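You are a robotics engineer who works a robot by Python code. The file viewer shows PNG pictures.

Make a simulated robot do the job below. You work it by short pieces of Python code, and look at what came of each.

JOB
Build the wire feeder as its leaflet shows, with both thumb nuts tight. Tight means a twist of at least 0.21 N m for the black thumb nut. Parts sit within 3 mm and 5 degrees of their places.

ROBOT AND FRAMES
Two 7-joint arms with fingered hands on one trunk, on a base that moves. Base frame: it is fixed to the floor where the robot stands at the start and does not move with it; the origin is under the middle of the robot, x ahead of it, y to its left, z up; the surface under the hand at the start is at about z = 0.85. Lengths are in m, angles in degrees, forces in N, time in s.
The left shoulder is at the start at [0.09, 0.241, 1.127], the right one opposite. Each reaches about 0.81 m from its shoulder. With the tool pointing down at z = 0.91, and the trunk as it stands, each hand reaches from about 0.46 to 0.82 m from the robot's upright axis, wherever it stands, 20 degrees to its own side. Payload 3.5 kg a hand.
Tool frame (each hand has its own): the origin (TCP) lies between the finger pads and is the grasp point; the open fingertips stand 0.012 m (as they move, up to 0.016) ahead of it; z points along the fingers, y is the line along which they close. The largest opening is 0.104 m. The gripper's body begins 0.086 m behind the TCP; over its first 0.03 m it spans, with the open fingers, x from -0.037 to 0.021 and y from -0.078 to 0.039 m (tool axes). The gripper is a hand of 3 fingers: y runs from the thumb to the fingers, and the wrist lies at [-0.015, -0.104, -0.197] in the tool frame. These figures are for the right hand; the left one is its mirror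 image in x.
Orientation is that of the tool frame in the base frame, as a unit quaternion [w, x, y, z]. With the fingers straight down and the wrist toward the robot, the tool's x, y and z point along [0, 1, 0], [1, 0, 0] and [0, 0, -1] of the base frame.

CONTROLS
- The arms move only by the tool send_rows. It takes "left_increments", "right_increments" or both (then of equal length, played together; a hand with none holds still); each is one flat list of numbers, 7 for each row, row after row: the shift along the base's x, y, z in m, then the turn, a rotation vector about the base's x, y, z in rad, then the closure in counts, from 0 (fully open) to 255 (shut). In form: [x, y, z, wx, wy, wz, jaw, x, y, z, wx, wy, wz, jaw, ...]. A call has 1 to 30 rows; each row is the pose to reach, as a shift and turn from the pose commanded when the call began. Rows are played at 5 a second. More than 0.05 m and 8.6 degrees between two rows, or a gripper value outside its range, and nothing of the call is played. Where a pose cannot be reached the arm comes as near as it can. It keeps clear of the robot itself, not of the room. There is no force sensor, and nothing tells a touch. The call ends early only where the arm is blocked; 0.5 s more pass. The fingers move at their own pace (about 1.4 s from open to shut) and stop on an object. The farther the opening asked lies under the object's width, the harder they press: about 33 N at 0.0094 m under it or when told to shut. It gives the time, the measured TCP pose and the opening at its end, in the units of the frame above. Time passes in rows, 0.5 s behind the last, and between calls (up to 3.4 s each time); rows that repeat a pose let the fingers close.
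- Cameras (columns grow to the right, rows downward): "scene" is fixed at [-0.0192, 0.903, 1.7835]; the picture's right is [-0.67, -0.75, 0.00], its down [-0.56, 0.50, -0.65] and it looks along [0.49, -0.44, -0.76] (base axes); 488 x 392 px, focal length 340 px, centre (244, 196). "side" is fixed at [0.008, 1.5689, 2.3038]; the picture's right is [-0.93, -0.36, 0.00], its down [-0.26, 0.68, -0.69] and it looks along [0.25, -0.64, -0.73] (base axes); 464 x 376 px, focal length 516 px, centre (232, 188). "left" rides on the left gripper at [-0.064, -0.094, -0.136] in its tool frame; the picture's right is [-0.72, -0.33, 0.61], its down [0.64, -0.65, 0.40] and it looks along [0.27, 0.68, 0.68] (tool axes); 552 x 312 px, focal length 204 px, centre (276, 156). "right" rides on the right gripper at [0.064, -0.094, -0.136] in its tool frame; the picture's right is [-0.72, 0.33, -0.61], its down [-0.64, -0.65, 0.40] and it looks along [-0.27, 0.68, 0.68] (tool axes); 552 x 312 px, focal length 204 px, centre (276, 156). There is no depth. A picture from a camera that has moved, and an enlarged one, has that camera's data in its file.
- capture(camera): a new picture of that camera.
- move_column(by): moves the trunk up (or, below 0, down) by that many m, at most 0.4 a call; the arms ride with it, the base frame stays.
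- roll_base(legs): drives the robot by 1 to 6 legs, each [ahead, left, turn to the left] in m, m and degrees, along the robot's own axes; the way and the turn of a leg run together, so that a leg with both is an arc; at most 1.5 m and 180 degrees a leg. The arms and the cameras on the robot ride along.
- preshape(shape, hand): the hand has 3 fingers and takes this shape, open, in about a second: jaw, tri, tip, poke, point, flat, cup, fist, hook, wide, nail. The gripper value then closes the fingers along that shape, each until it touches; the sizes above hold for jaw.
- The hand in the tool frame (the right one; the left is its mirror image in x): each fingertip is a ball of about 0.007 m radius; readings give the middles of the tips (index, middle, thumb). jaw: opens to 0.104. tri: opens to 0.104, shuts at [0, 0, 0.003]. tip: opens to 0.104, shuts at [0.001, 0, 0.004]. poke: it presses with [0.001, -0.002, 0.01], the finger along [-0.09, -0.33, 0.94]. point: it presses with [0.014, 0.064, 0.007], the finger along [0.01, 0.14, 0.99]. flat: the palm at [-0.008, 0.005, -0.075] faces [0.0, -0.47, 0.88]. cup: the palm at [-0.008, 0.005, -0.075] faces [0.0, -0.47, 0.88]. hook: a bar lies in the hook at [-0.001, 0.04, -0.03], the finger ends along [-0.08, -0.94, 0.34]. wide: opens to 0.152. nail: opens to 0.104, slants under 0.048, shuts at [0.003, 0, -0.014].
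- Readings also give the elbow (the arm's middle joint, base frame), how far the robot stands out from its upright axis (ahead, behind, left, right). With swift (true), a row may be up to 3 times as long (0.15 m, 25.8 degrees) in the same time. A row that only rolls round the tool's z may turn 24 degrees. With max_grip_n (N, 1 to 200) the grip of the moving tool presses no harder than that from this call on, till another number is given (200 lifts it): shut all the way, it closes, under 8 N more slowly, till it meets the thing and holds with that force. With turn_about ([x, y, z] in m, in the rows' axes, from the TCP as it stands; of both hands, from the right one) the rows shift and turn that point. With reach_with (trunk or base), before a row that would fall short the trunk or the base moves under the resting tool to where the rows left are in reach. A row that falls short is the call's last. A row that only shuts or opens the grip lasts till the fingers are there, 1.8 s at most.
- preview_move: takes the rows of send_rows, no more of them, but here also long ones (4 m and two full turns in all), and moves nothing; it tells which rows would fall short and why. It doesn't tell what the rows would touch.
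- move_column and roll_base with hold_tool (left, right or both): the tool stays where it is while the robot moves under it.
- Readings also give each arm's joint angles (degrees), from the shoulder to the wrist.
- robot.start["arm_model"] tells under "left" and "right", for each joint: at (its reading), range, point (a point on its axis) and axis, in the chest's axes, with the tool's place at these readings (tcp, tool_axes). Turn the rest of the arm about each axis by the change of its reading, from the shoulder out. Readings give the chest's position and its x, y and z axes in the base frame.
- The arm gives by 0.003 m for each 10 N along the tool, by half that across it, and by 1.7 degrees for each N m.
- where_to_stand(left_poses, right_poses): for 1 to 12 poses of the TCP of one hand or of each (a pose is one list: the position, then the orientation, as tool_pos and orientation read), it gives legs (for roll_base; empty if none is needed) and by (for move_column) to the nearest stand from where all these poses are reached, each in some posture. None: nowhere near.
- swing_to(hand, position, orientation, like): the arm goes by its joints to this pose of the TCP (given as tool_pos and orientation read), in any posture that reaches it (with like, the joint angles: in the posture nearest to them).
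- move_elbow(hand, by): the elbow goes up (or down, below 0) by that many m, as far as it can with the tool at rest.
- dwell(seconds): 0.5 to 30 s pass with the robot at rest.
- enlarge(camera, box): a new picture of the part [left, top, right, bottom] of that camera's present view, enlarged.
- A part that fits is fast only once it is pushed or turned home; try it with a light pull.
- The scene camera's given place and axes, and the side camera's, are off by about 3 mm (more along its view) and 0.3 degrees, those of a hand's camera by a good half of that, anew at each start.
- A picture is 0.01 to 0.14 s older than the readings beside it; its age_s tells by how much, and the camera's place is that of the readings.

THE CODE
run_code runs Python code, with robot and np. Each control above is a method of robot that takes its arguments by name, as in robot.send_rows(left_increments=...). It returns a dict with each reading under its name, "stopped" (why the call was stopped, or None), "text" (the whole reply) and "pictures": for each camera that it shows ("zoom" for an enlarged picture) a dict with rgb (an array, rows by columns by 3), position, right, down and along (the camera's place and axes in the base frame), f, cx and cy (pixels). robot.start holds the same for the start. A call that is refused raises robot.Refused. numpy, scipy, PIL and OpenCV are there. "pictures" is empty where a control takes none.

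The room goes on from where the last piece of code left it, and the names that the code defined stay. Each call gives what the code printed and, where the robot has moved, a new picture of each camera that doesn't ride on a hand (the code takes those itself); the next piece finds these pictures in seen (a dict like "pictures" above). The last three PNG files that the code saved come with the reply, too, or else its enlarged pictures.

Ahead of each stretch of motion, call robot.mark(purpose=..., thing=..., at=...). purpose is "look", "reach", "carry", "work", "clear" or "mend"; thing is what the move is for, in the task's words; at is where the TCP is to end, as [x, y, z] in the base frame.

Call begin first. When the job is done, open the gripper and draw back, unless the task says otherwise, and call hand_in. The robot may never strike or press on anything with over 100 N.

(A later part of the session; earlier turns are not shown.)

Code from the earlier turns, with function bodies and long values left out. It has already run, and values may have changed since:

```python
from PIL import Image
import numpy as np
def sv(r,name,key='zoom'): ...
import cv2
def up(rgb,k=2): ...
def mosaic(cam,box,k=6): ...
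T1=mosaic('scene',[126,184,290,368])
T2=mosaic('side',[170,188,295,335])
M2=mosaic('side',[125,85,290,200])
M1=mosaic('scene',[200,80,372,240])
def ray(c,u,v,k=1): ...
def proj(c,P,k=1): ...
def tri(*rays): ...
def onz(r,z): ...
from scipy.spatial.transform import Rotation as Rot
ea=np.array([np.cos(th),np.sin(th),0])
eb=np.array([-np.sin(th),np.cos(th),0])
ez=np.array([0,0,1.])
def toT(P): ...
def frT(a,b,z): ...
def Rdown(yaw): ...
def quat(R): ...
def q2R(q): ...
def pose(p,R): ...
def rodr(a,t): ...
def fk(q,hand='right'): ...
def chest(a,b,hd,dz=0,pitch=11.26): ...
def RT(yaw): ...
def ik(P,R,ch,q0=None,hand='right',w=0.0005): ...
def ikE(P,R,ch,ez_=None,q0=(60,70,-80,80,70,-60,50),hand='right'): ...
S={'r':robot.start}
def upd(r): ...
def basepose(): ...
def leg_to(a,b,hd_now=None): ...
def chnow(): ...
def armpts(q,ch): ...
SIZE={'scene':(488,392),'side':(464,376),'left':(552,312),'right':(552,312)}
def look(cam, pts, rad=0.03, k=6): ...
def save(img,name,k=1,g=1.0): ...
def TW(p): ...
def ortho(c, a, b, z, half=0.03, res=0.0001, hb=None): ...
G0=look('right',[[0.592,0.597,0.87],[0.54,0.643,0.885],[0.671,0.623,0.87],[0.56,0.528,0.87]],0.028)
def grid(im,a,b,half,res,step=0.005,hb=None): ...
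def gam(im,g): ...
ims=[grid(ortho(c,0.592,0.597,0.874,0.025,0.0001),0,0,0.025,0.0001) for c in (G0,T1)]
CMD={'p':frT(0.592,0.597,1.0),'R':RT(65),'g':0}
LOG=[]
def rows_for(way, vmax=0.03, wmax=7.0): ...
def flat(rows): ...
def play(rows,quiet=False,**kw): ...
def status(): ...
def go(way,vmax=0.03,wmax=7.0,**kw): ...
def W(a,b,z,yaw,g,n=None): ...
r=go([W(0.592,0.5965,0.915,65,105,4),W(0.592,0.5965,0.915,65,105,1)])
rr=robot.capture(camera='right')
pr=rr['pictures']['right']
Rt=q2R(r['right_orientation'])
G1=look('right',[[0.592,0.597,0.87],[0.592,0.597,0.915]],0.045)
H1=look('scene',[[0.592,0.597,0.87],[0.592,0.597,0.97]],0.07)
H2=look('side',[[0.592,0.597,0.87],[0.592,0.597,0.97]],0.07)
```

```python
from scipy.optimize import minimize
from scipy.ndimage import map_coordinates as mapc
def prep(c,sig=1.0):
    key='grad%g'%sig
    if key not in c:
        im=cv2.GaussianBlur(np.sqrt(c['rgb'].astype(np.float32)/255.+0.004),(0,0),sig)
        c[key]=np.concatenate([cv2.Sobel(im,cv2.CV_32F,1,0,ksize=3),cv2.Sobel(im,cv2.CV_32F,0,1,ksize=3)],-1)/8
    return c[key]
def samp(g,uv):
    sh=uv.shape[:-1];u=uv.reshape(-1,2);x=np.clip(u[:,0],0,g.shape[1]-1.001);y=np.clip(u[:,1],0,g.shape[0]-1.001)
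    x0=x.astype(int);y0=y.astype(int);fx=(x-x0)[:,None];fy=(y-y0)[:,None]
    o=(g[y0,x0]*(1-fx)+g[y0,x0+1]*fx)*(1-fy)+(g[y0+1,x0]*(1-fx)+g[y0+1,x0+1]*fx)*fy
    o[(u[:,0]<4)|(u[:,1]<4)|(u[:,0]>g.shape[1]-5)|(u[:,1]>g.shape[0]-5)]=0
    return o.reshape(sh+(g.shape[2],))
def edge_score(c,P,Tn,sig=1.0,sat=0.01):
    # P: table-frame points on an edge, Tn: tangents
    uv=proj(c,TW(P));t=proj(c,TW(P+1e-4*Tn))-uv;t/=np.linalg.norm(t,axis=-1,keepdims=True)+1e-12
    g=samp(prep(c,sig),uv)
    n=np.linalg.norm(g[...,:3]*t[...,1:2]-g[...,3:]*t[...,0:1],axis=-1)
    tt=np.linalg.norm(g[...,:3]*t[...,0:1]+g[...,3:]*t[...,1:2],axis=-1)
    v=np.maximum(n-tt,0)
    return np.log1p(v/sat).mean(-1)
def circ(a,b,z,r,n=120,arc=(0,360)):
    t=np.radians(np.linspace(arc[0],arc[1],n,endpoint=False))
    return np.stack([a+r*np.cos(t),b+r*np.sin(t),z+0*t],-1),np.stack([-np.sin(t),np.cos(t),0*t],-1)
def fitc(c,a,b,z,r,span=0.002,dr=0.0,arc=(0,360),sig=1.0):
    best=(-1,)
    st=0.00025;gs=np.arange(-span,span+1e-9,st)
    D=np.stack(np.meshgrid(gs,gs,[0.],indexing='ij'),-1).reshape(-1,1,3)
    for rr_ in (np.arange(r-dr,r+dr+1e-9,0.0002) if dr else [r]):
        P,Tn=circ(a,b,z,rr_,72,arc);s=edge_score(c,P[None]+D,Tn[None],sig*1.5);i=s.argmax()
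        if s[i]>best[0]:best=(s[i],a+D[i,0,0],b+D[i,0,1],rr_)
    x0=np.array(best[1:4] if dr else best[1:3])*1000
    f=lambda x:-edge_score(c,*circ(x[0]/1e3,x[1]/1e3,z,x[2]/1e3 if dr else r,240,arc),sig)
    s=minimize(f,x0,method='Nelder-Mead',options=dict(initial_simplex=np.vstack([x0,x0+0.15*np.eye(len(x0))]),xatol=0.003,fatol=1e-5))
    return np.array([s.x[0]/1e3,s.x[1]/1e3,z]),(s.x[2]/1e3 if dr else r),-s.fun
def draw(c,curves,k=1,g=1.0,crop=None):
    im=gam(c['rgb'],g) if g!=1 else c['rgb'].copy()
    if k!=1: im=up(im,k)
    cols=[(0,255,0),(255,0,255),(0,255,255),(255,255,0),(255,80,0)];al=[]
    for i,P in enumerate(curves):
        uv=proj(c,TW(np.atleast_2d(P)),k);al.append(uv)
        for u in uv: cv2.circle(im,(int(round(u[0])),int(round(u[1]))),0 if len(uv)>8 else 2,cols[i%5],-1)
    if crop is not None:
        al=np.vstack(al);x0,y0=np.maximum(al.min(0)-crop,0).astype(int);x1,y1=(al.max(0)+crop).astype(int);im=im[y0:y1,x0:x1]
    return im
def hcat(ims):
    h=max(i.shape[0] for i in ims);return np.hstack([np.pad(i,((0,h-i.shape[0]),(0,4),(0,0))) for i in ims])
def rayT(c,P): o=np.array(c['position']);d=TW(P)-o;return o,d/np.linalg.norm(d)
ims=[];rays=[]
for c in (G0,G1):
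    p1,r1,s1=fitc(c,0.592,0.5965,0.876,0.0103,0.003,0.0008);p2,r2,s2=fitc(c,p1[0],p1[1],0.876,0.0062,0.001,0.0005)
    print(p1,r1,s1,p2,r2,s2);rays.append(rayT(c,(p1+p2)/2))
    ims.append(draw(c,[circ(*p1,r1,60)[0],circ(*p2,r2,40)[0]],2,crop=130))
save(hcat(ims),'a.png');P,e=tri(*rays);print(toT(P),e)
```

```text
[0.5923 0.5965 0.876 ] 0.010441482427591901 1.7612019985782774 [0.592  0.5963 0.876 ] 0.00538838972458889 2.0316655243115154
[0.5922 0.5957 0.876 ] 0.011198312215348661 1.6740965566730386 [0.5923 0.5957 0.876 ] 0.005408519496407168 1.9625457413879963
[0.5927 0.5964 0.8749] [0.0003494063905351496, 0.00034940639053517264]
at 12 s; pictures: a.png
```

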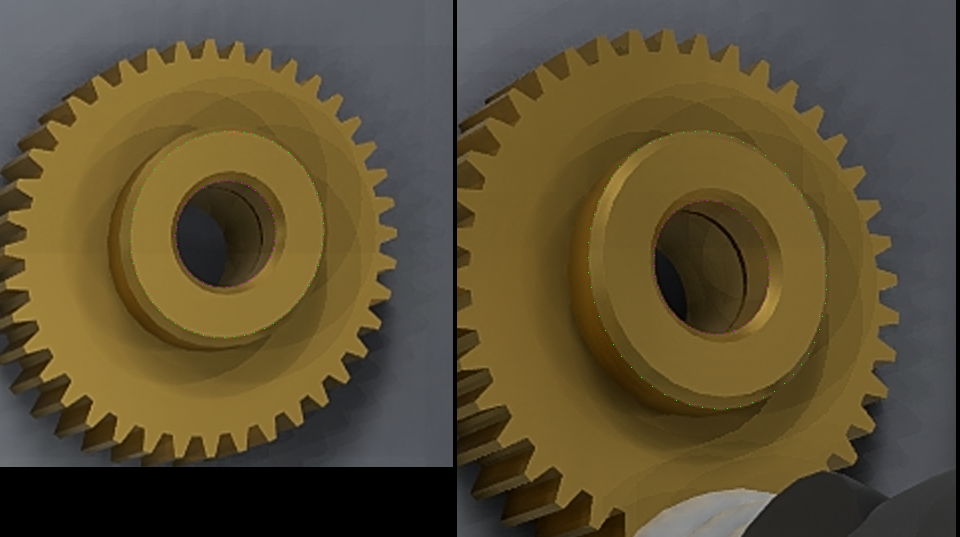

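```python
def gear_model(N,rt,rr_,wt,wr,hub=None):
    P=[];T=[]
    base=[]
    for (p0,p1,n) in [((rr_,-wr/2),(rt,-wt/2),4),((rt,-wt/2),(rt,wt/2),2),((rt,wt/2),(rr_,wr/2),4)]:
        p0=np.array(p0);p1=np.array(p1);t=(p1-p0)/np.linalg.norm(p1-p0)
        for s in (np.arange(n)+0.5)/n*0.8+0.1: base.append((p0+(p1-p0)*s,t))
    h=np.pi/N;base.append((np.array([rr_*np.cos(h),rr_*np.sin(h)]),np.array([-np.sin(h),np.cos(h)])))
    for i in range(N):
        c_,s_=np.cos(2*h*i),np.sin(2*h*i);M=np.array([[c_,-s_],[s_,c_]])
        for p,t in base:P.append(np.r_[M@p,0]);T.append(np.r_[M@t,0])
    return np.array(P),np.array(T)
def place(mod,x):
    # x: a,b,z (m), yaw, tilt about a, tilt about b (deg)
    R=Rot.from_rotvec(np.radians([x[4],x[5],0])).as_matrix()@Rot.from_euler('z',x[3],degrees=True).as_matrix()
    return mod[0]@R.T+np.asarray(x[:3]),mod[1]@R.T
def fitm(cs,mod,x0,free=(0,1,2,3),span=0.002,yaws=(0,),sigs=(2.0,1.0),along=True):
    cs=cs if isinstance(cs,list) else [cs];x0=np.array(list(x0)+[0]*(6-len(x0)),float)
    if span>0:
        gs=np.arange(-span,span+1e-9,0.0003);D=np.stack(np.meshgrid(gs,gs,[0.],indexing='ij'),-1).reshape(-1,1,3);best=(-1,)
        for y in yaws:
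            x=x0.copy();x[3]+=y;P,T=place(mod,x);s=sum(edge_score(c,P[None]+D,T[None],sigs[0]) for c in cs);i=s.argmax()
            if s[i]>best[0]:x[:3]+=D[i,0];best=(s[i],x)
        x0=best[1]
    d=toT(rayT(cs[0],x0[:3])[1]);d=d/d[2] if (along and 0 in free and 1 in free) else ez
    Bm_=np.diag([2e-4,2e-4,8e-4,0.7,0.8,0.8]);Bm_[:3,2]=d*8e-4;Bm_=Bm_[:,list(free)]
    for sg in sigs:
        f=lambda u:-sum(edge_score(c,*place(mod,x0+Bm_@u),sg) for c in cs)/len(cs)
        n=len(free);s=minimize(f,np.zeros(n),method='Nelder-Mead',options=dict(initial_simplex=np.vstack([np.zeros(n),np.eye(n)]),xatol=0.01,fatol=1e-5,maxfev=1500))
        x0=x0+Bm_@s.x
    return x0,-s.fun
gp=np.array([0.021,0.0188,0.0008,0.002])
for N in (39,40,41):
    x,s=fitm(G1,gear_model(N,*gp),[0.5927,0.5964,0.871],yaws=np.arange(0,9,1.0));print(N,x,s)
x,s=fitm(G1,gear_model(40,*gp),[0.5927,0.5964,0.871],yaws=np.arange(0,9,1.0))
for it in range(2):
    o=minimize(lambda u:-edge_score(G1,*place(gear_model(40,0.021,*(u/1e3)),x),0.8),gp[1:]*1e3,method='Nelder-Mead');gp[1:]=o.x/1e3
    x,s=fitm(G1,gear_model(40,*gp),x,span=0);print(gp*1e3,x,s)
GOLD=gear_model(40,*gp)
xs=[]
for c in (G0,G1,T1,H1):
    xx,s=fitm(c,GOLD,x,span=0.003,yaws=(0,));print(xx,s);xs.append(xx)
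    print('   tilt free',fitm(c,GOLD,xx,span=0,free=(0,1,2,3,4,5)))
P,e=tri(rayT(G0,xs[0][:3]),rayT(G1,xs[1][:3]));print(toT(P),e)
P,e=tri(rayT(G0,xs[0][:3]),rayT(G1,xs[1][:3]),rayT(T1,xs[2][:3]));print(toT(P),e)
save(draw(G1,[place(GOLD,xs[1])[0]],3,crop=30),'a.png')
```

```text
39 [0.5918 0.5958 0.8715 5.2528 0.     0.    ] 1.0499574169062957
40 [0.5903 0.5946 0.8752 0.2398 0.     0.    ] 1.6271314405588877
41 [0.5886 0.5931 0.878  2.0536 0.     0.    ] 1.0841837086140178
[21.     18.9214  0.7156  1.968 ] [0.5905 0.5946 0.8749 0.2516 0.     0.    ] 1.6541820790481376
[21.     18.9525  0.7352  1.9729] [0.5906 0.5947 0.8748 0.2564 0.     0.    ] 1.6553815465465886
[0.5904 0.5954 0.8761 0.3638 0.     0.    ] 2.2629211043064132
   tilt free (array([ 0.5904,  0.5954,  0.8761,  0.3047, -0.2373, -0.1677]), np.float64(2.2657691105171494))
[0.5906 0.5947 0.8748 0.258  0.     0.    ] 1.6553807240336167
   tilt free (array([ 0.5907,  0.5947,  0.8747,  0.1486, -0.2748, -0.3367]), np.float64(1.6660065274241043))
[0.594  0.5959 0.8715 0.1625 0.     0.    ] 2.2307545739131003
   tilt free (array([ 0.5944,  0.5955,  0.87  ,  0.2138, -0.1771, -0.5519]), np.float64(2.2350666210367964))
[0.5938 0.5961 0.872  0.1719 0.     0.    ] 2.231738131633062
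   tilt free (array([ 0.5939,  0.596 ,  0.8718,  0.193 ,  0.064 , -0.1308]), np.float64(2.232132878640571))
[0.5923 0.596  0.8715] [0.00035258061497092836, 0.00035258061497112395]
[0.5931 0.5961 0.8708] [0.0008509645222933573, 0.00032209876801875183, 0.0010628115778525894]
at 12 s; pictures: a.png
```

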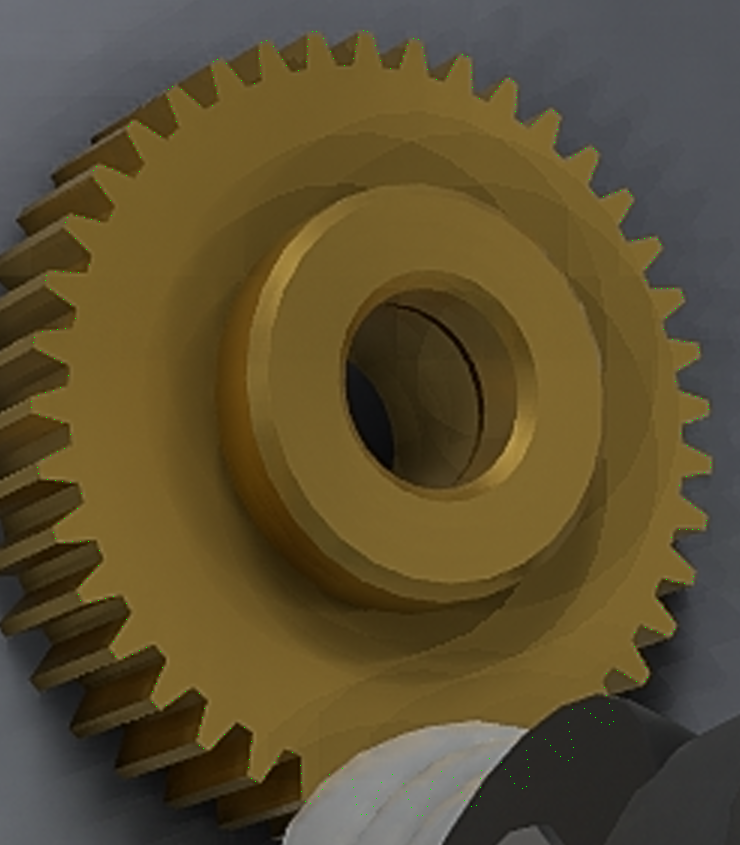

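```python
p2=robot.capture(camera='right')
print(p2.keys());p2=p2['pictures']['right']
print(pr['position'],G1['position'],p2['position']);print(pr['along'],G1['along'],p2['along'])
pv=robot.preview_move(right_increments=[0,0,0,0,0,0,105]);print(pv['text'])
Rt=q2R(S['r']['right_orientation']);tcp=np.array(S['r']['right_tool_pos'])
tips=[toT(tcp+Rt@np.array(t)) for t in S['r']['right_fingertips']]
def ballpts(c,P,r,n=40):
    d=toT(rayT(c,P)[1]);u=np.cross(d,[0,0,1.]);u/=np.linalg.norm(u);v=np.cross(d,u);t=np.linspace(0,2*np.pi,n,endpoint=False)[:,None]
    return P+r*(np.cos(t)*u+np.sin(t)*v)
save(draw(G1,[ballpts(G1,t,0.007) for t in tips],1.5),'a.png')
save(hcat([draw(H,[ballpts(H,t,0.007) for t in tips],2) for H in (H1,H2)]),'b.png')
```

```text
dict_keys(['stopped', 'text', 'taken', 'pictures'])
[0.2498 0.6861 1.0492] [0.2498 0.6861 1.0492] [0.2498 0.6861 1.0492]
[ 0.2996  0.6715 -0.6777] [ 0.2996  0.6715 -0.6777] [ 0.2996  0.6715 -0.6777]
every row is in reach
right fingertips at the last pose, as now bent (base frame): [[0.322, 0.811, 0.911], [0.329, 0.773, 0.963], [0.318, 0.741, 0.912]]
at 12 s; pictures: scene, side, a.png, b.png
```

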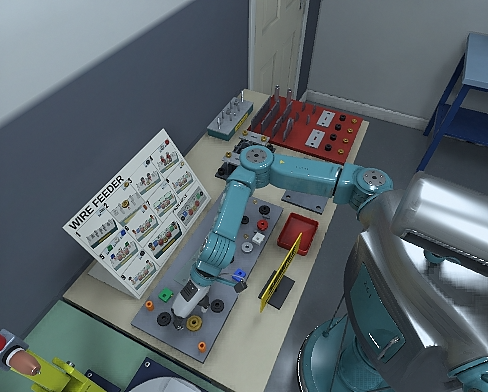

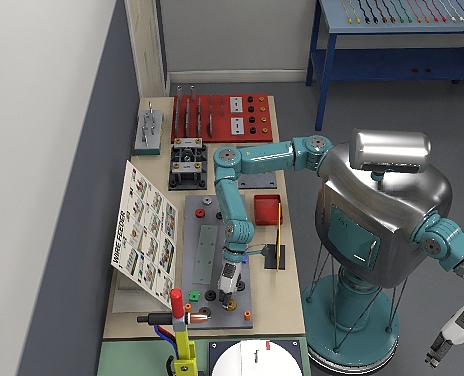

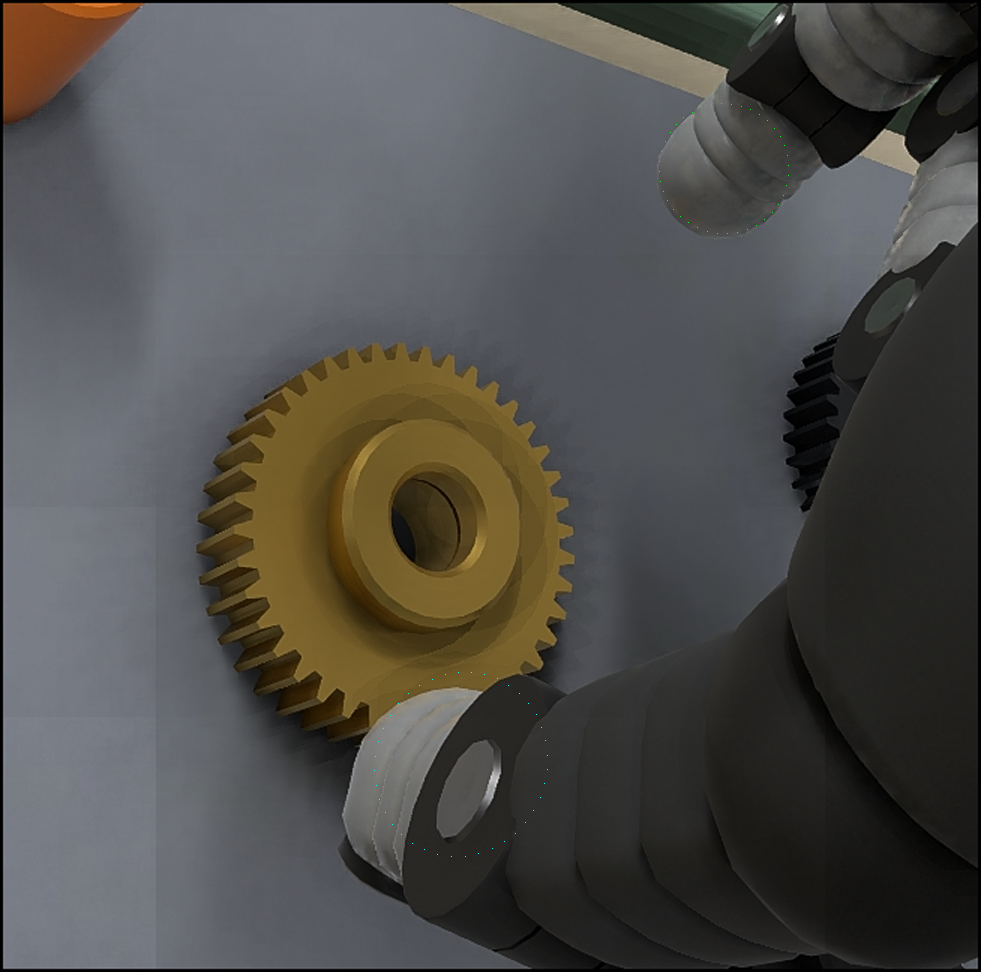

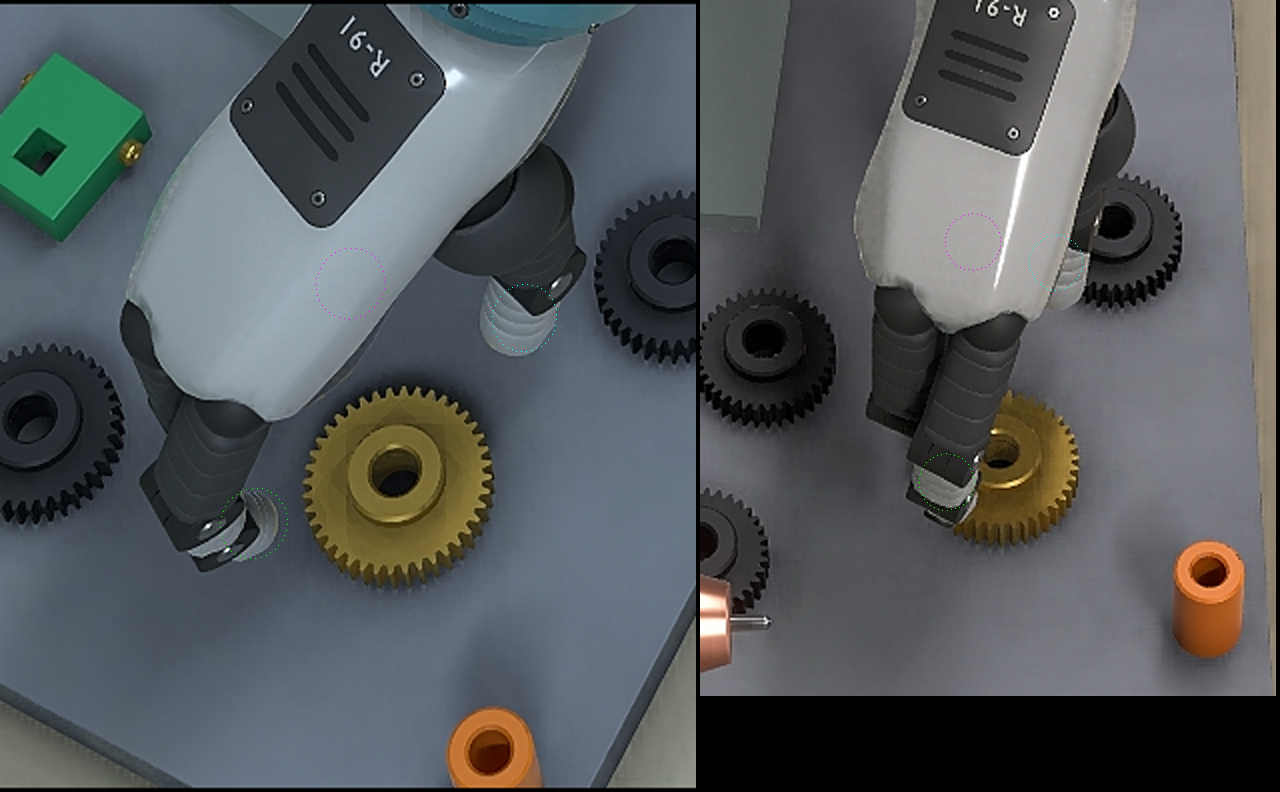

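```python
# thickness of the gear body from its lower outline
best=[]
for dz in np.arange(0.005,0.0121,0.0005):
    xx=xs[1].copy();xx[2]-=dz;P,T=place(GOLD,xx);m=((P-xx[:3])@toT(rayT(G1,xx[:3])[1])<-0.004)&(np.linalg.norm((P-xx[:3])[:,:2],axis=1)>0.0203)
    best.append((round(dz,4),round(float(edge_score(G1,P[m],T[m])),2)))
print(best)
r=go([W(0.5935,0.5957,0.885,65,105,2),W(0.5935,0.5957,0.8755,65,105,2)])
G2=look('right',[[0.592,0.597,0.87]],0.042)
def tipsT():
    Rt=q2R(S['r']['right_orientation']);tcp=np.array(S['r']['right_tool_pos'])
    return [toT(tcp+Rt@np.array(t)) for t in S['r']['right_fingertips']]
def intool(c,P): return c['R'].T@(TW(np.asarray(P[:3]))-c['tcp'])
x,s=fitm(G2,GOLD,xs[1],span=0.003);print(x,s,intool(G2,x),G2['R'].T@(G2['position']-G2['tcp']))
save(draw(G2,[place(GOLD,x)[0]]+[ballpts(G2,t,0.007) for t in tipsT()],1.3),'a.png')
```

```text
[(np.float64(0.005), 0.55), (np.float64(0.0055), 0.52), (np.float64(0.006), 0.51), (np.float64(0.0065), 0.52), (np.float64(0.007), 0.57), (np.float64(0.0075), 0.6), (np.float64(0.008), 0.58), (np.float64(0.0085), 1.15), (np.float64(0.009), 1.62), (np.float64(0.0095), 1.15), (np.float64(0.01), 0.44), (np.float64(0.0105), 0.32), (np.float64(0.011), 0.28), (np.float64(0.0115), 0.23), (np.float64(0.012), 0.18)]
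EXTRA {"right joints allow a turn about the tool's z of": [140.0, -100.0]}
t 13.3 tcp [0.5921 0.5961 0.8783] err mm [-1.4  0.4  2.8] rot [ 0.16 -0.2   0.19] w 0.0613 elbow [0.59  0.215 1.101] q [96, 38, -92, 99, 60, -57, 45] tips [[-0.0001, 0.0373, 0.0037], [-0.0094, -0.0037, -0.0473], [-0.0003, -0.0384, 0.0028]]
[  0.5954   0.595    0.8768 -17.2131   0.       0.    ] 0.09956239120649635 [-0.0034  0.0003  0.0015] [ 0.063  -0.0929 -0.1363]
at 13 s; pictures: scene, side, a.png
```

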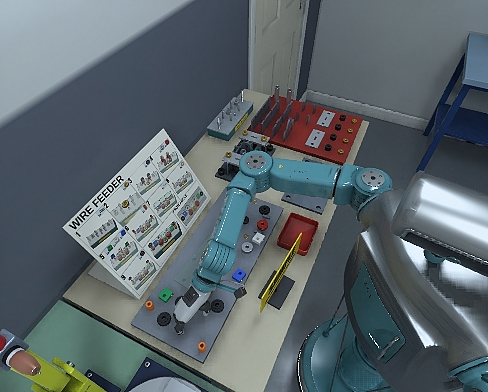

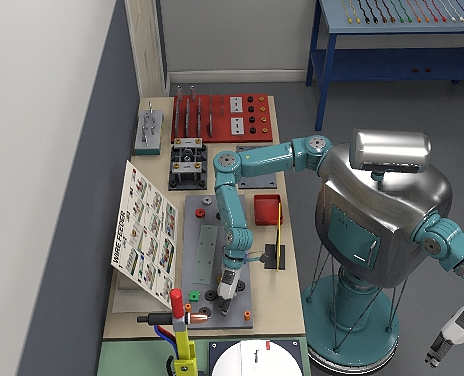

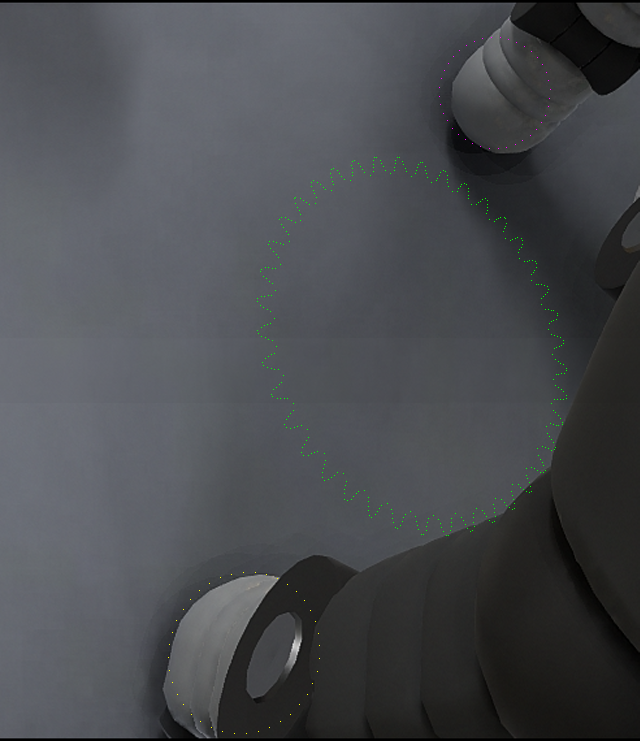

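```python
X1=mosaic('scene',[126,184,320,392],k=4);X2=mosaic('side',[100,170,330,376],k=4)
save(X1,'a.png');save(X2,'b.png')
rr=robot.capture(camera='right');save(rr['pictures']['right'],'c.png',2)
print(S['r']['text'])
```

```text
t: 13.3
left_tool_pos: [-0.2687, 0.8242, 1.109]
left_orientation: [0.0, 0.24, 0.971, 0.0]
left_width: 0.1037
left_shape: jaw
left_fingertips: [[-0.0053, 0.0583, 0.003], [0.0107, 0.0602, 0.0043], [0.0, -0.0581, 0.002]]
left_joint angles: [17.9, 77.3, 47.6, 124.9, 90.2, -109.8, 26.8]
left_elbow: [-0.4779, 0.6589, 1.0819]
right_tool_pos: [0.3203, 0.7768, 0.8783]
right_orientation: [0.001, 0.021, 1.0, 0.002]
right_width: 0.0613
right_shape: tip
right_fingertips: [[-0.0001, 0.0373, 0.0037], [-0.0094, -0.0037, -0.0473], [-0.0003, -0.0384, 0.0028]]
right_joint angles: [95.8, 37.5, -92.0, 98.8, 59.5, -56.7, 44.8]
right_elbow: [0.4636, 0.4235, 1.1011]
right joints allow a turn about the tool's z of: [140.0, -100.0]
trunk travel left (down, up): [-0.225, 0.529]
robot x, y, heading: [-0.0527, 0.3053, 62.1]
stands out: [0.643, 0.24, 0.606, 0.465]
chest position: [-0.0213, 0.369, 1.1298]
chest axes: [[0.4571, 0.8674, -0.1967], [-0.8847, 0.4662, 0.0], [0.0917, 0.174, 0.9805]]
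at 13 s; pictures: a.png, b.png, c.png
```

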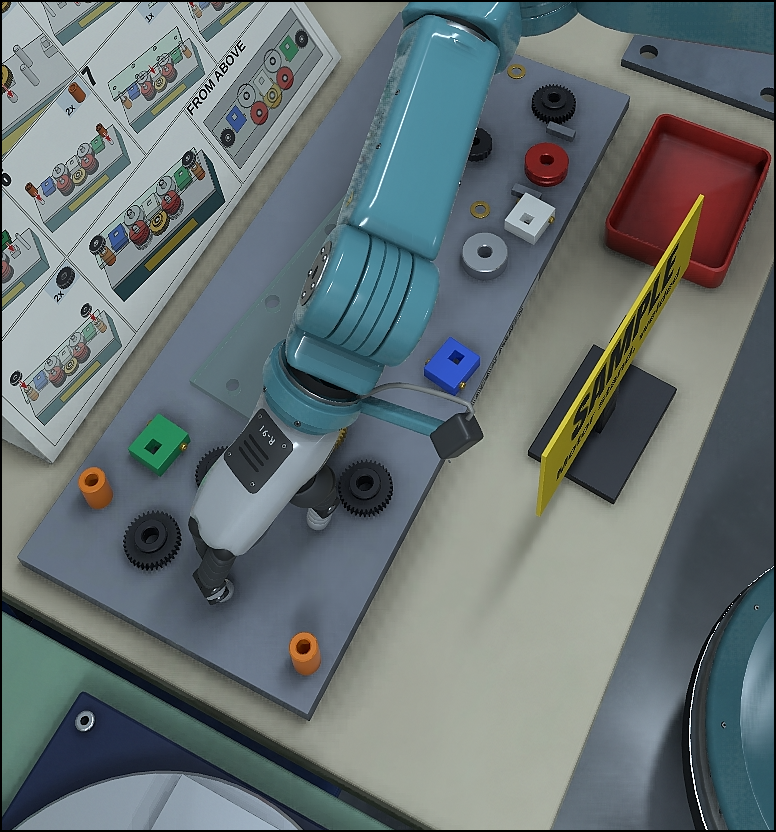

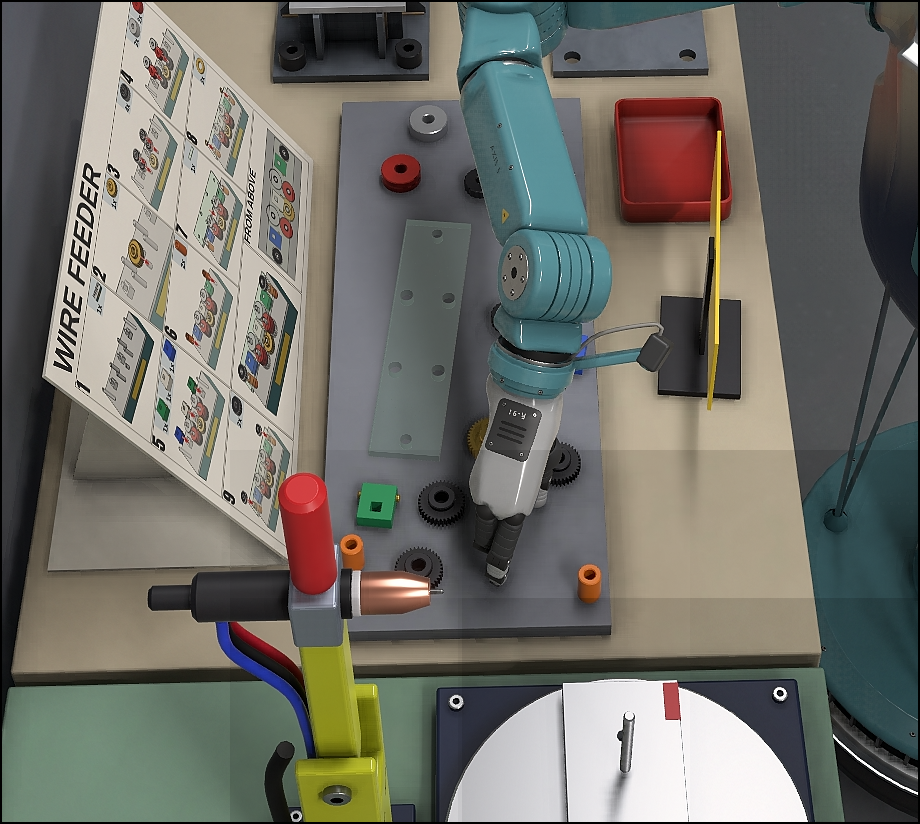

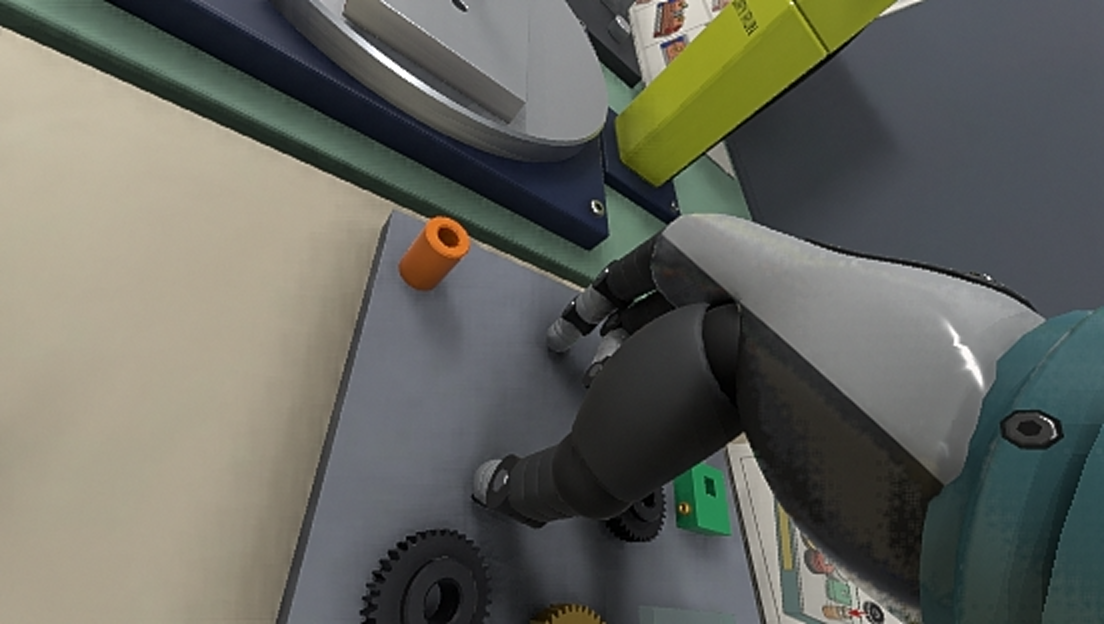

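```python
r=upd(robot.dwell(seconds=0.5));status()
p=robot.capture(camera='right')['pictures']['right']
Rt=q2R(r['right_orientation']);print(Rt.T@(p['position']-np.array(r['right_tool_pos'])),Rt.T@p['right'],Rt.T@p['down'],Rt.T@p['along'],p['position'],G2['position'])
print('side edge',toT(onz(ray(X2,467,437),0.872)),'hand far edge',toT(onz(ray(p,570,607,2),0.875)))
g0=toT(onz(ray(X2,467,437),0.872))+np.array([-0.02,0,0]);print(g0)
Y1=look('side',[g0],0.03);Y2=look('right',[g0],0.035)
x,s=fitm(Y2,GOLD,[g0[0],g0[1],0.8748],free=(0,1,3),span=0.008,yaws=np.arange(0,9,1.5));print(x,s)
x2,s=fitm(Y1,GOLD,[g0[0],g0[1],0.872],free=(0,1,3),span=0.008,yaws=np.arange(0,9,1.5));print(x2,s)
save(hcat([draw(Y2,[place(GOLD,x)[0]],1),draw(Y1,[place(GOLD,x2)[0]],3)]),'a.png')
```

```text
t 13.9 tcp [0.5919 0.5963 0.8783] err mm [-1.6  0.6  2.8] rot [ 0.21 -0.09  0.19] w 0.0626 elbow [0.589 0.217 1.1  ] q [96, 38, -92, 99, 60, -57, 45] tips [[0.0009, 0.038, 0.0041], [-0.0094, -0.0037, -0.0473], [0.0008, -0.0392, 0.003]]
[ 0.0631 -0.0929 -0.1362] [-0.7201  0.3263 -0.6123] [-0.6395 -0.6543  0.4034] [-0.269   0.6822  0.68  ] [0.253  0.6862 1.0141] [0.2532 0.6861 1.0141]
side edge [0.6316 0.505  0.872 ] hand far edge [0.6118 0.5209 0.875 ]
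[0.6116 0.505  0.872 ]
[ 0.6137  0.5004  0.8748 -0.3684  0.      0.    ] 0.40413035238006856
[0.6109 0.5045 0.872  8.4063 0.     0.    ] 0.667605821453123
at 14 s; pictures: scene, side, a.png
```

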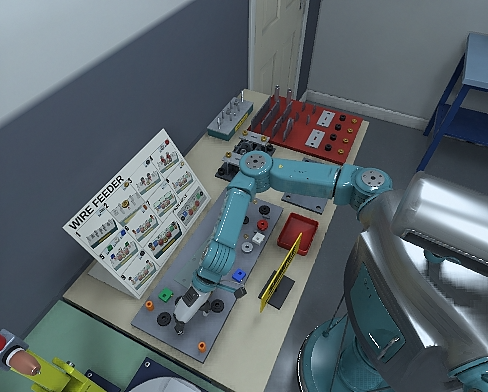

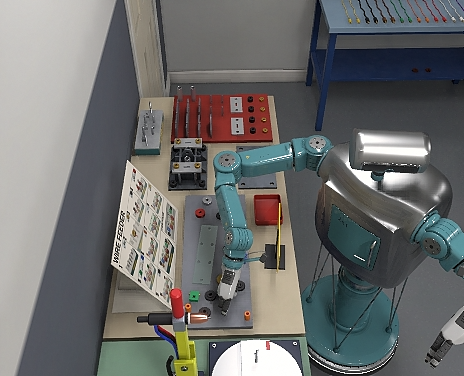

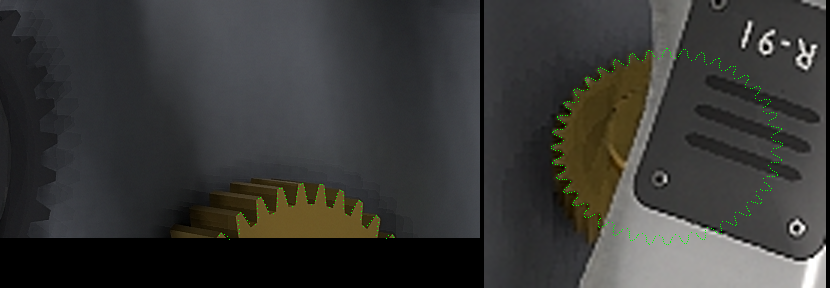

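```python
robot.mark(purpose='mend',thing='gold gear',at=frT(0.6125,0.502,0.879).tolist())
r=go([W(0.594,0.592,0.90,66,105,1),W(0.599,0.572,0.917,70,105,1),W(0.6135,0.502,0.917,80,105,3),W(0.6135,0.502,0.905,80,105,1),W(0.6135,0.502,0.905,80,105,1)])
G3=look('right',[[0.6125,0.502,0.872],[0.6125,0.502,0.90]],0.04)
x,s=fitm(G3,GOLD,[0.6125,0.502,0.8748,0],span=0.005,yaws=np.arange(0,9,1.5));print(x,s,intool(G3,x),G3['R'].T@(G3['position']-G3['tcp']))
save(draw(G3,[place(GOLD,x)[0]]+[ballpts(G3,t,0.007) for t in tipsT()],1),'a.png')
```

```text
EXTRA {"right joints allow a turn about the tool's z of": [180.0, -160.0]}
t 15.6 tcp [0.613  0.5024 0.9049] err mm [-0.5  0.4 -0.1] rot [ 0.19 -0.17  0.23] w 0.0633 elbow [0.588 0.119 1.113] q [97, 56, -89, 108, 78, -52, 14] tips [[0.0009, 0.038, 0.0041], [-0.0094, -0.0037, -0.0473], [0.0008, -0.0392, 0.003]]
[ 0.6111  0.501   0.8753 -0.2834  0.      0.    ] 2.0819077001346233 [ 0.0017 -0.0018  0.0295] [ 0.0646 -0.0933 -0.1343]
at 16 s; pictures: scene, side, a.png
```

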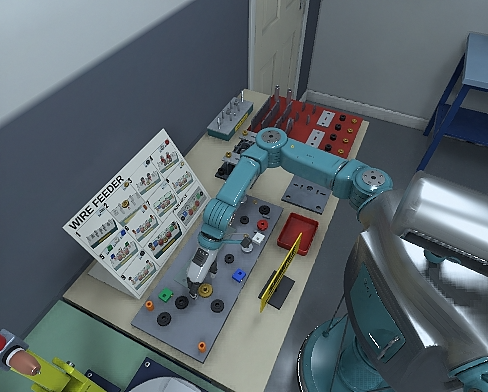

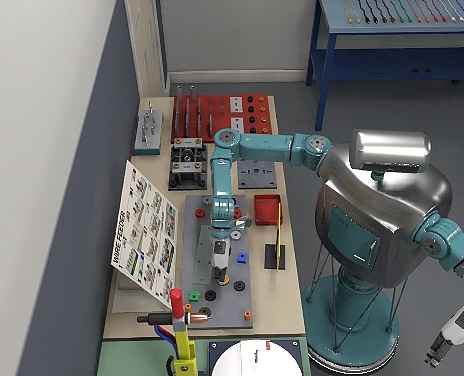

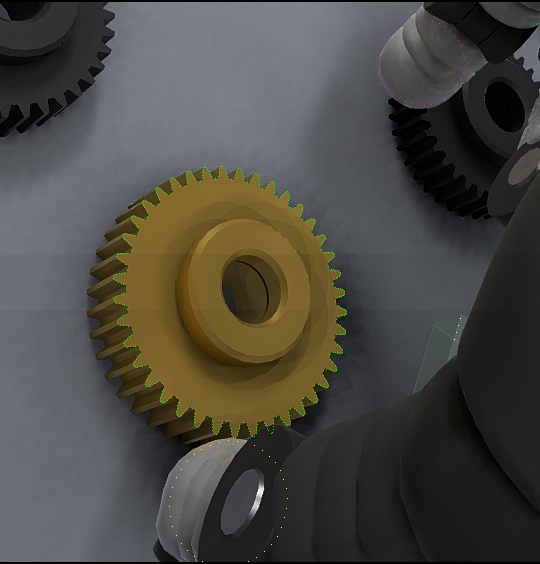

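```python
def status():
    r=S['r'];p=np.array(r['right_tool_pos']);R=q2R(r['right_orientation'])
    print('t',r['t'],'tcp',toT(p),'err',np.round(1000*toT(p-CMD['p']),1),'rot',np.round(np.degrees(toT(Rot.from_matrix(R@CMD['R'].T).as_rotvec())),2),'w',r['right_width'],'elb',np.round(toT(r['right_elbow']),2),'q',np.round(r['right_joint angles']).astype(int).tolist())
def play(rows,quiet=False,**kw):
    for i in range(0,len(rows),30):
        ch_=rows[i:i+30]
        r=upd(robot.send_rows(right_increments=flat(ch_),**kw))
        CMD['p'],CMD['R'],CMD['g']=ch_[-1]
        extra={k:v for k,v in r.items() if k not in robot.start and k!='pictures' and 'allow a turn' not in k}
        if extra: print('EXTRA',extra)
        LOG.append((CMD['p'].copy(),CMD['R'].copy(),CMD['g'],{k:v for k,v in r.items() if k not in('pictures','text')}))
        if r.get('stopped') or any('short' in k for k in extra): status();raise RuntimeError('stopped')
    if not quiet: status()
    return r
def cit(c): return np.round(1000*c['R'].T@(c['position']-c['tcp']),1)
r=go([W(0.6121,0.5004,0.886,80,105,2),W(0.6121,0.5004,0.8795,80,105,2)])
G4=look('right',[[0.6125,0.502,0.872]],0.045)
x4,s=fitm(G4,GOLD,x,span=0.002);print(x4,s,intool(G4,x4),cit(G4))
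if s>1.0 and abs(intool(G4,x4)[0]-0.0005)<0.0015:
    r=go([W(0.6121,0.5004,0.8795,80,255,1)],max_grip_n=12);print(r['right_fingertips'])
    G5=look('right',[[0.6125,0.502,0.872]],0.036)
    x5,s=fitm(G5,GOLD,x4,span=0.003,yaws=np.arange(0,9,1.5));x5,s=fitm(G5,GOLD,x5,span=0,free=range(6));print(x5,s,intool(G5,x5),cit(G5))
    save(hcat([draw(G4,[place(GOLD,x4)[0]],1),draw(G5,[place(GOLD,x5)[0]],1)]),'a.png')
else: save(G4,'a.png')
```

```text
t 16.8 tcp [0.6118 0.5014 0.8793] err [-0.3  1.  -0.2] rot [ 0.11 -0.03  0.23] w 0.0633 elb [0.59 0.12 1.1 ] q [95, 56, -92, 107, 76, -48, 15]
[ 0.6118  0.501   0.8763 -0.1604  0.      0.    ] 2.185719120729456 [-0.     -0.0003  0.003 ] [  63.   -93.4 -135.5]
t 19.0 tcp [0.6132 0.5031 0.8834] err [1.1 2.7 3.9] rot [ 0.33 -0.1   0.23] w 0.0281 elb [0.59 0.12 1.11] q [95, 56, -92, 107, 76, -48, 15]
[[0.0003, 0.0151, 0.002], [-0.0087, -0.004, -0.0547], [0.0, -0.0209, 0.0023]]
[ 0.6108  0.4988  0.8771  3.7893 -0.0943 -0.3219] 1.1181186652481276 [ 0.0016 -0.0046  0.0063] [  65.3  -93.6 -136.6]
at 19 s; pictures: scene, side, a.png
```

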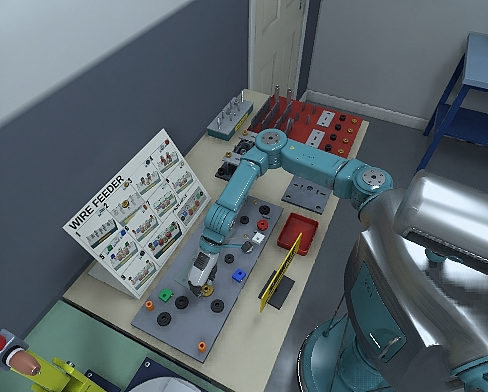

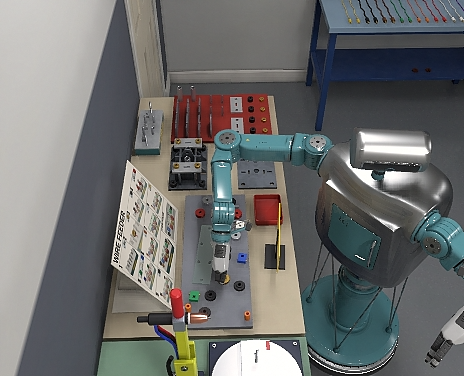

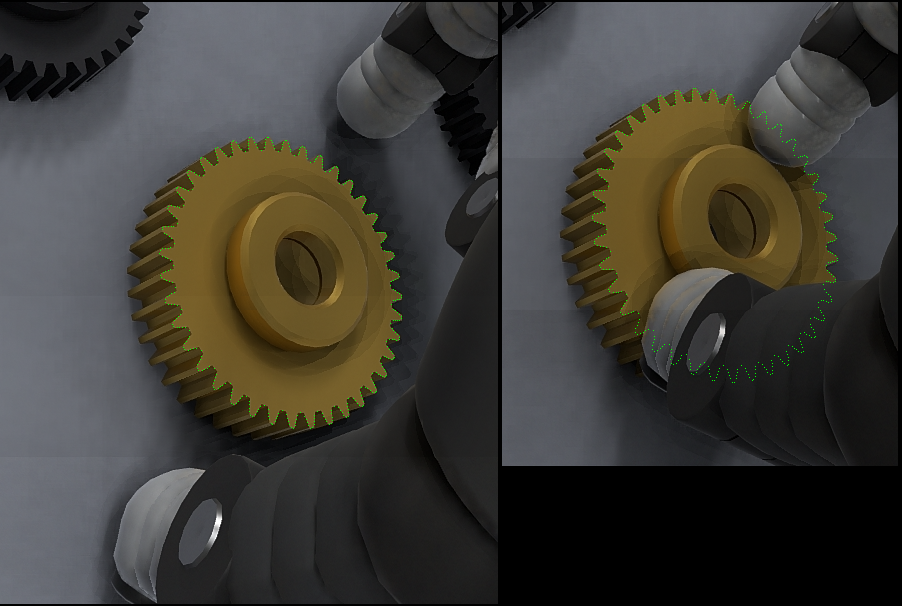

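```python
r=go([W(0.6121,0.5004,0.884,80,255,1),W(0.6121,0.5004,0.889,80,255,2)]);print(r['right_fingertips'])
G6=look('right',[[0.6125,0.502,0.878]],0.036)
x6,s=fitm(G6,GOLD,x5,span=0.005,yaws=np.arange(0,9,1.5));x6,s=fitm(G6,GOLD,x6,span=0,free=range(6));print(x6,s,intool(G6,x6),cit(G6))
H1=look('scene',[[0.6125,0.502,0.89]],0.05);H2=look('side',[[0.6125,0.502,0.89]],0.05)
save(hcat([draw(G6,[place(GOLD,x6)[0]],1.3),up(H1['rgb'],2),up(H2['rgb'],2)]),'a.png')
```

```text
t 20.1 tcp [0.6114 0.5    0.8871] err [-0.7 -0.4 -1.9] rot [ 0.22 -0.06  0.23] w 0.0271 elb [0.59 0.12 1.11] q [96, 56, -91, 108, 77, -49, 15]
[[0.0003, 0.0151, 0.002], [-0.0095, -0.0021, -0.0581], [0.0, -0.0209, 0.0023]]
[ 0.6092  0.4972  0.8799  4.0912  0.4826 -0.3531] 1.1182900576964603 [ 0.0016 -0.0032  0.0072] [  64.9  -92.5 -136.2]
at 20 s; pictures: scene, side, a.png
```

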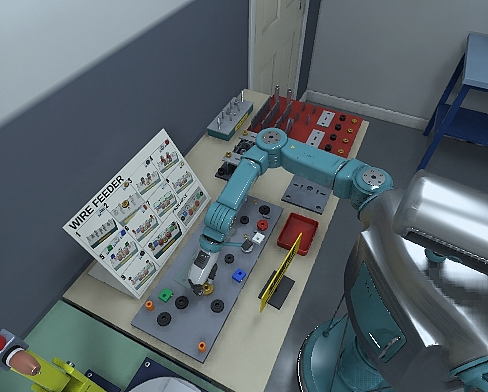

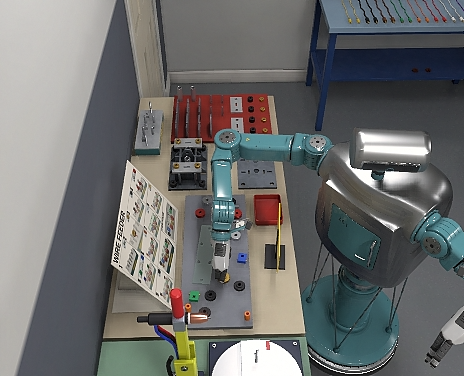

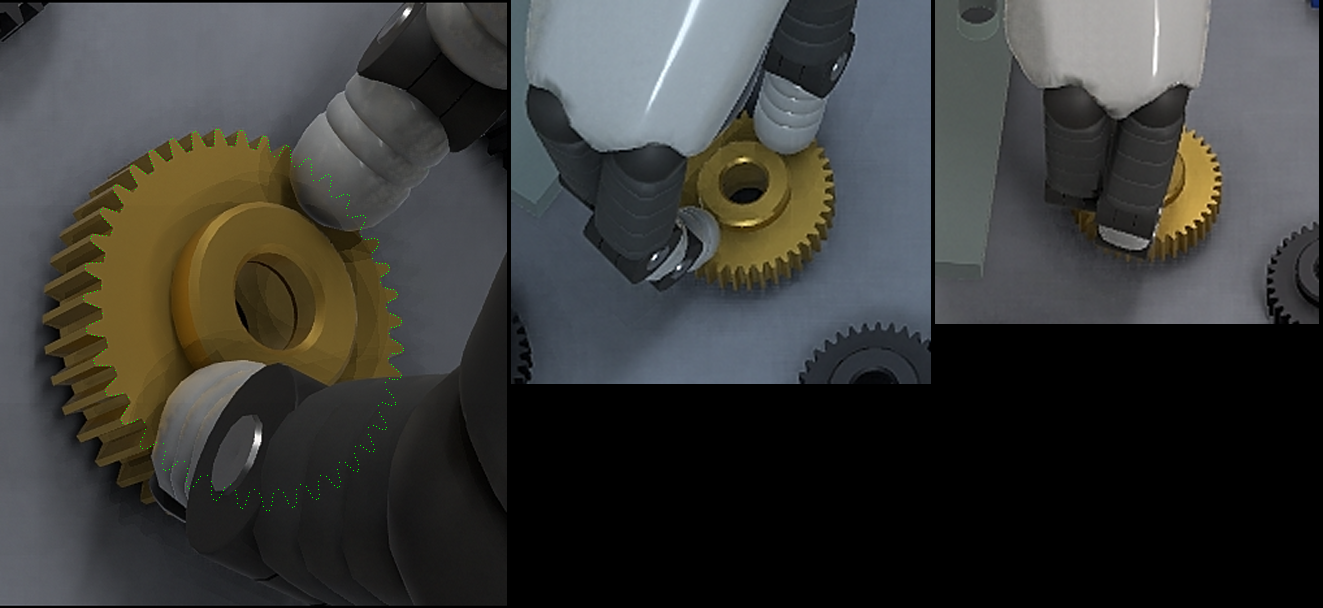

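```python
G7=look('right',[[0.6125,0.502,0.878]],0.036)
x7,s=fitm(G7,GOLD,x6,span=0,free=range(6));print(x7,s,intool(G7,x7),cit(G7))
# hub and bore sizes from the resting gear
for nm,r0,z0,arc in [('hub top',0.0103,0.005,(0,360)),('bore chamfer',0.0063,0.005,(0,360)),('bore',0.0054,0.004,(0,360))]:
    b=max((float(edge_score(G4,*circ(x4[0],x4[1],x4[2]+z,rr_,120,arc))),round(z,5),round(rr_,5)) for z in np.arange(z0-0.002,z0+0.002,0.0001) for rr_ in np.arange(r0-0.0005,r0+0.0005,0.00005));print(nm,b)
q=np.array(S['r']['right_joint angles'])
for (a,b,hd) in [(0.15,-0.05,40),(0.15,-0.15,40)]:
    ch=chest(a,b,hd)
    for y in (-50,-25,0,25,50):
        qq,e,el=ikE(frT(0.894,-0.24,0.91),RT(y),ch,1.11,q0=q);print(a,b,y,round(e,3),np.round(qq).astype(int),el)
```

```text
[ 0.6092  0.4971  0.8799  4.0789  0.4634 -0.3708] 1.1259150049772697 [ 0.0016 -0.0033  0.0072] [  64.9  -92.5 -136.2]
hub top (1.1414294355141024, np.float64(0.0039), np.float64(0.0108))
bore chamfer (1.3501205711464397, np.float64(0.0052), np.float64(0.00605))
bore (1.9540691370926238, np.float64(0.0042), np.float64(0.0053))
0.15 -0.05 -50 0.0 [ 75  83 -65  93  50 -95  98] [ 0.6122 -0.3623  1.1107]
0.15 -0.05 -25 0.0 [106  92 -98  99  53 -77  78] [ 0.5837 -0.3946  1.1254]
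0.15 -0.05 0 0.0 [ 118   98 -109   98   61  -62   48] [ 0.5599 -0.4149  1.115 ]
0.15 -0.05 25 0.0 [ 118   99 -107   91   82  -52    8] [ 0.5537 -0.4195  1.1137]
0.15 -0.05 50 0.0 [ 121   95 -111   77  109  -56  -34] [ 0.5696 -0.4071  1.1177]
0.15 -0.15 -50 0.0 [  92   69  -82   89   52 -102  106] [ 0.6512 -0.3964  1.1108]
0.15 -0.15 -25 0.0 [ 86  77 -76  98  50 -87  86] [ 0.6299 -0.437   1.1101]
0.15 -0.15 0 0.0 [ 69  84 -59 100  55 -70  61] [ 0.6077 -0.4678  1.11  ]
0.15 -0.15 25 0.0 [ 37  86 -27  95  71 -56  27] [ 0.5952 -0.4822  1.1101]
0.15 -0.15 50 0.0 [ 53  85 -41  84  96 -54 -15] [ 0.6002 -0.4766  1.1098]
at 20 s; pictures: 207_zoom.png, 208_zoom.png
```

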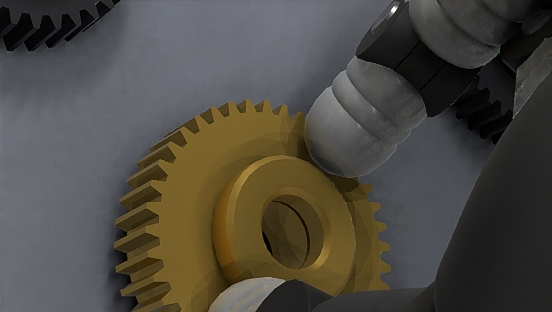

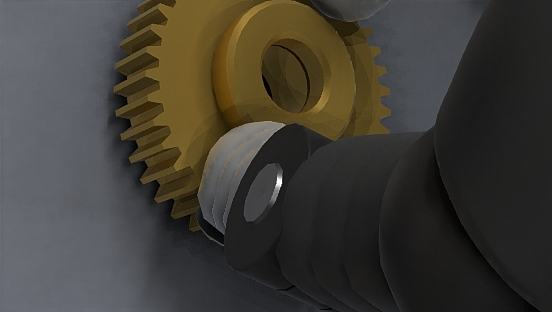

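```python
from scipy.interpolate import PchipInterpolator
def yaw_of(R): y=toT(R[:,1]);return float(np.degrees(np.arctan2(y[1],y[0])))
def cur():
    t=toT(CMD['p']);y=yaw_of(CMD['R']);return np.array([t[0],t[1],t[2],y,CMD['g']])
def flow(pts,v=0.04,w=12.0,nmin=2,tail=0):
    # smooth path through table-frame waypoints (a,b,z,yaw,grip), eased at both ends; tool stays vertical
    P=np.vstack([cur(),np.array(pts,float)])
    P[0,3]+=360*np.round((P[1,3]-P[0,3])/360)
    d=np.maximum(np.linalg.norm(np.diff(P[:,:3],axis=0),axis=1)/v,np.abs(np.diff(P[:,3]))/min(w,7.5));d=np.maximum(d,0.3)
    s=np.r_[0,np.cumsum(d)];f=PchipInterpolator(s,P,axis=0)
    n=max(nmin,int(np.ceil(s[-1]))+2)
    while True:
        vel=np.ones(n)
        if n>=4: vel[0]=0.45;vel[1]=0.85;vel[-1]=0.3;vel[-2]=0.7
        u=np.cumsum(vel)/vel.sum()*s[-1];Q=np.vstack([P[0],f(u)])
        if np.linalg.norm(np.diff(Q[:,:3],axis=0),axis=1).max()<0.048 and np.abs(np.diff(Q[:,3])).max()<8.4: break
        n+=1
    Q=np.vstack([Q[1:]]+[Q[-1:]]*tail)
    return [(frT(*q[:3]),RT(q[3]),q[4]) for q in Q]
def mv(pts,v=0.04,tail=0,nmin=2,**kw): return play(flow(pts,v,nmin=nmin,tail=tail),**kw)
print('lug',toT(tri(ray(M1,272,366),ray(M2,373,386))[0]),toT(tri(ray(M1,542,226),ray(M2,513,177))[0]))
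robot.mark(purpose='carry',thing='gold gear',at=frT(0.894,-0.24,0.912).tolist())
r=mv([(0.6121,0.5004,0.925,80,255)],v=0.012)
def camrel(c,x):
    d=TW(np.asarray(x[:3]))-c['position'];return 1000*np.array([d@c['right'],d@c['down'],d@c['along']])
G8=look('right',[[0.6125,0.502,0.917]],0.036)
x8,s=fitm(G8,GOLD,x7+np.array([0,0,0.037,0,0,0]),span=0.004);x8,s=fitm(G8,GOLD,x8,span=0,free=range(6));print(x8,s,intool(G8,x8),cit(G8));print(camrel(G7,x7),camrel(G8,x8))
save(draw(G8,[place(GOLD,x8)[0]],1),'a.png')
```

```text
lug [ 0.7408 -0.0245  0.9717] [ 0.6524 -0.2606  0.9491]
t 21.6 tcp [0.6106 0.5019 0.9249] err [-1.5  1.5 -0.1] rot [ 0.22 -0.06  0.23] w 0.0275 elb [0.59 0.12 1.12] q [99, 56, -89, 108, 80, -54, 14]
[0.6108 0.4995 0.9168 5.533  0.0375 0.1467] 1.2646641456230598 [-0.0006 -0.0023  0.0081] [  62.5  -91.5 -135.4]
[-13.289   40.2829 175.2861] [-13.5107  40.0905 175.2974]
at 22 s; pictures: scene, side, a.png
```

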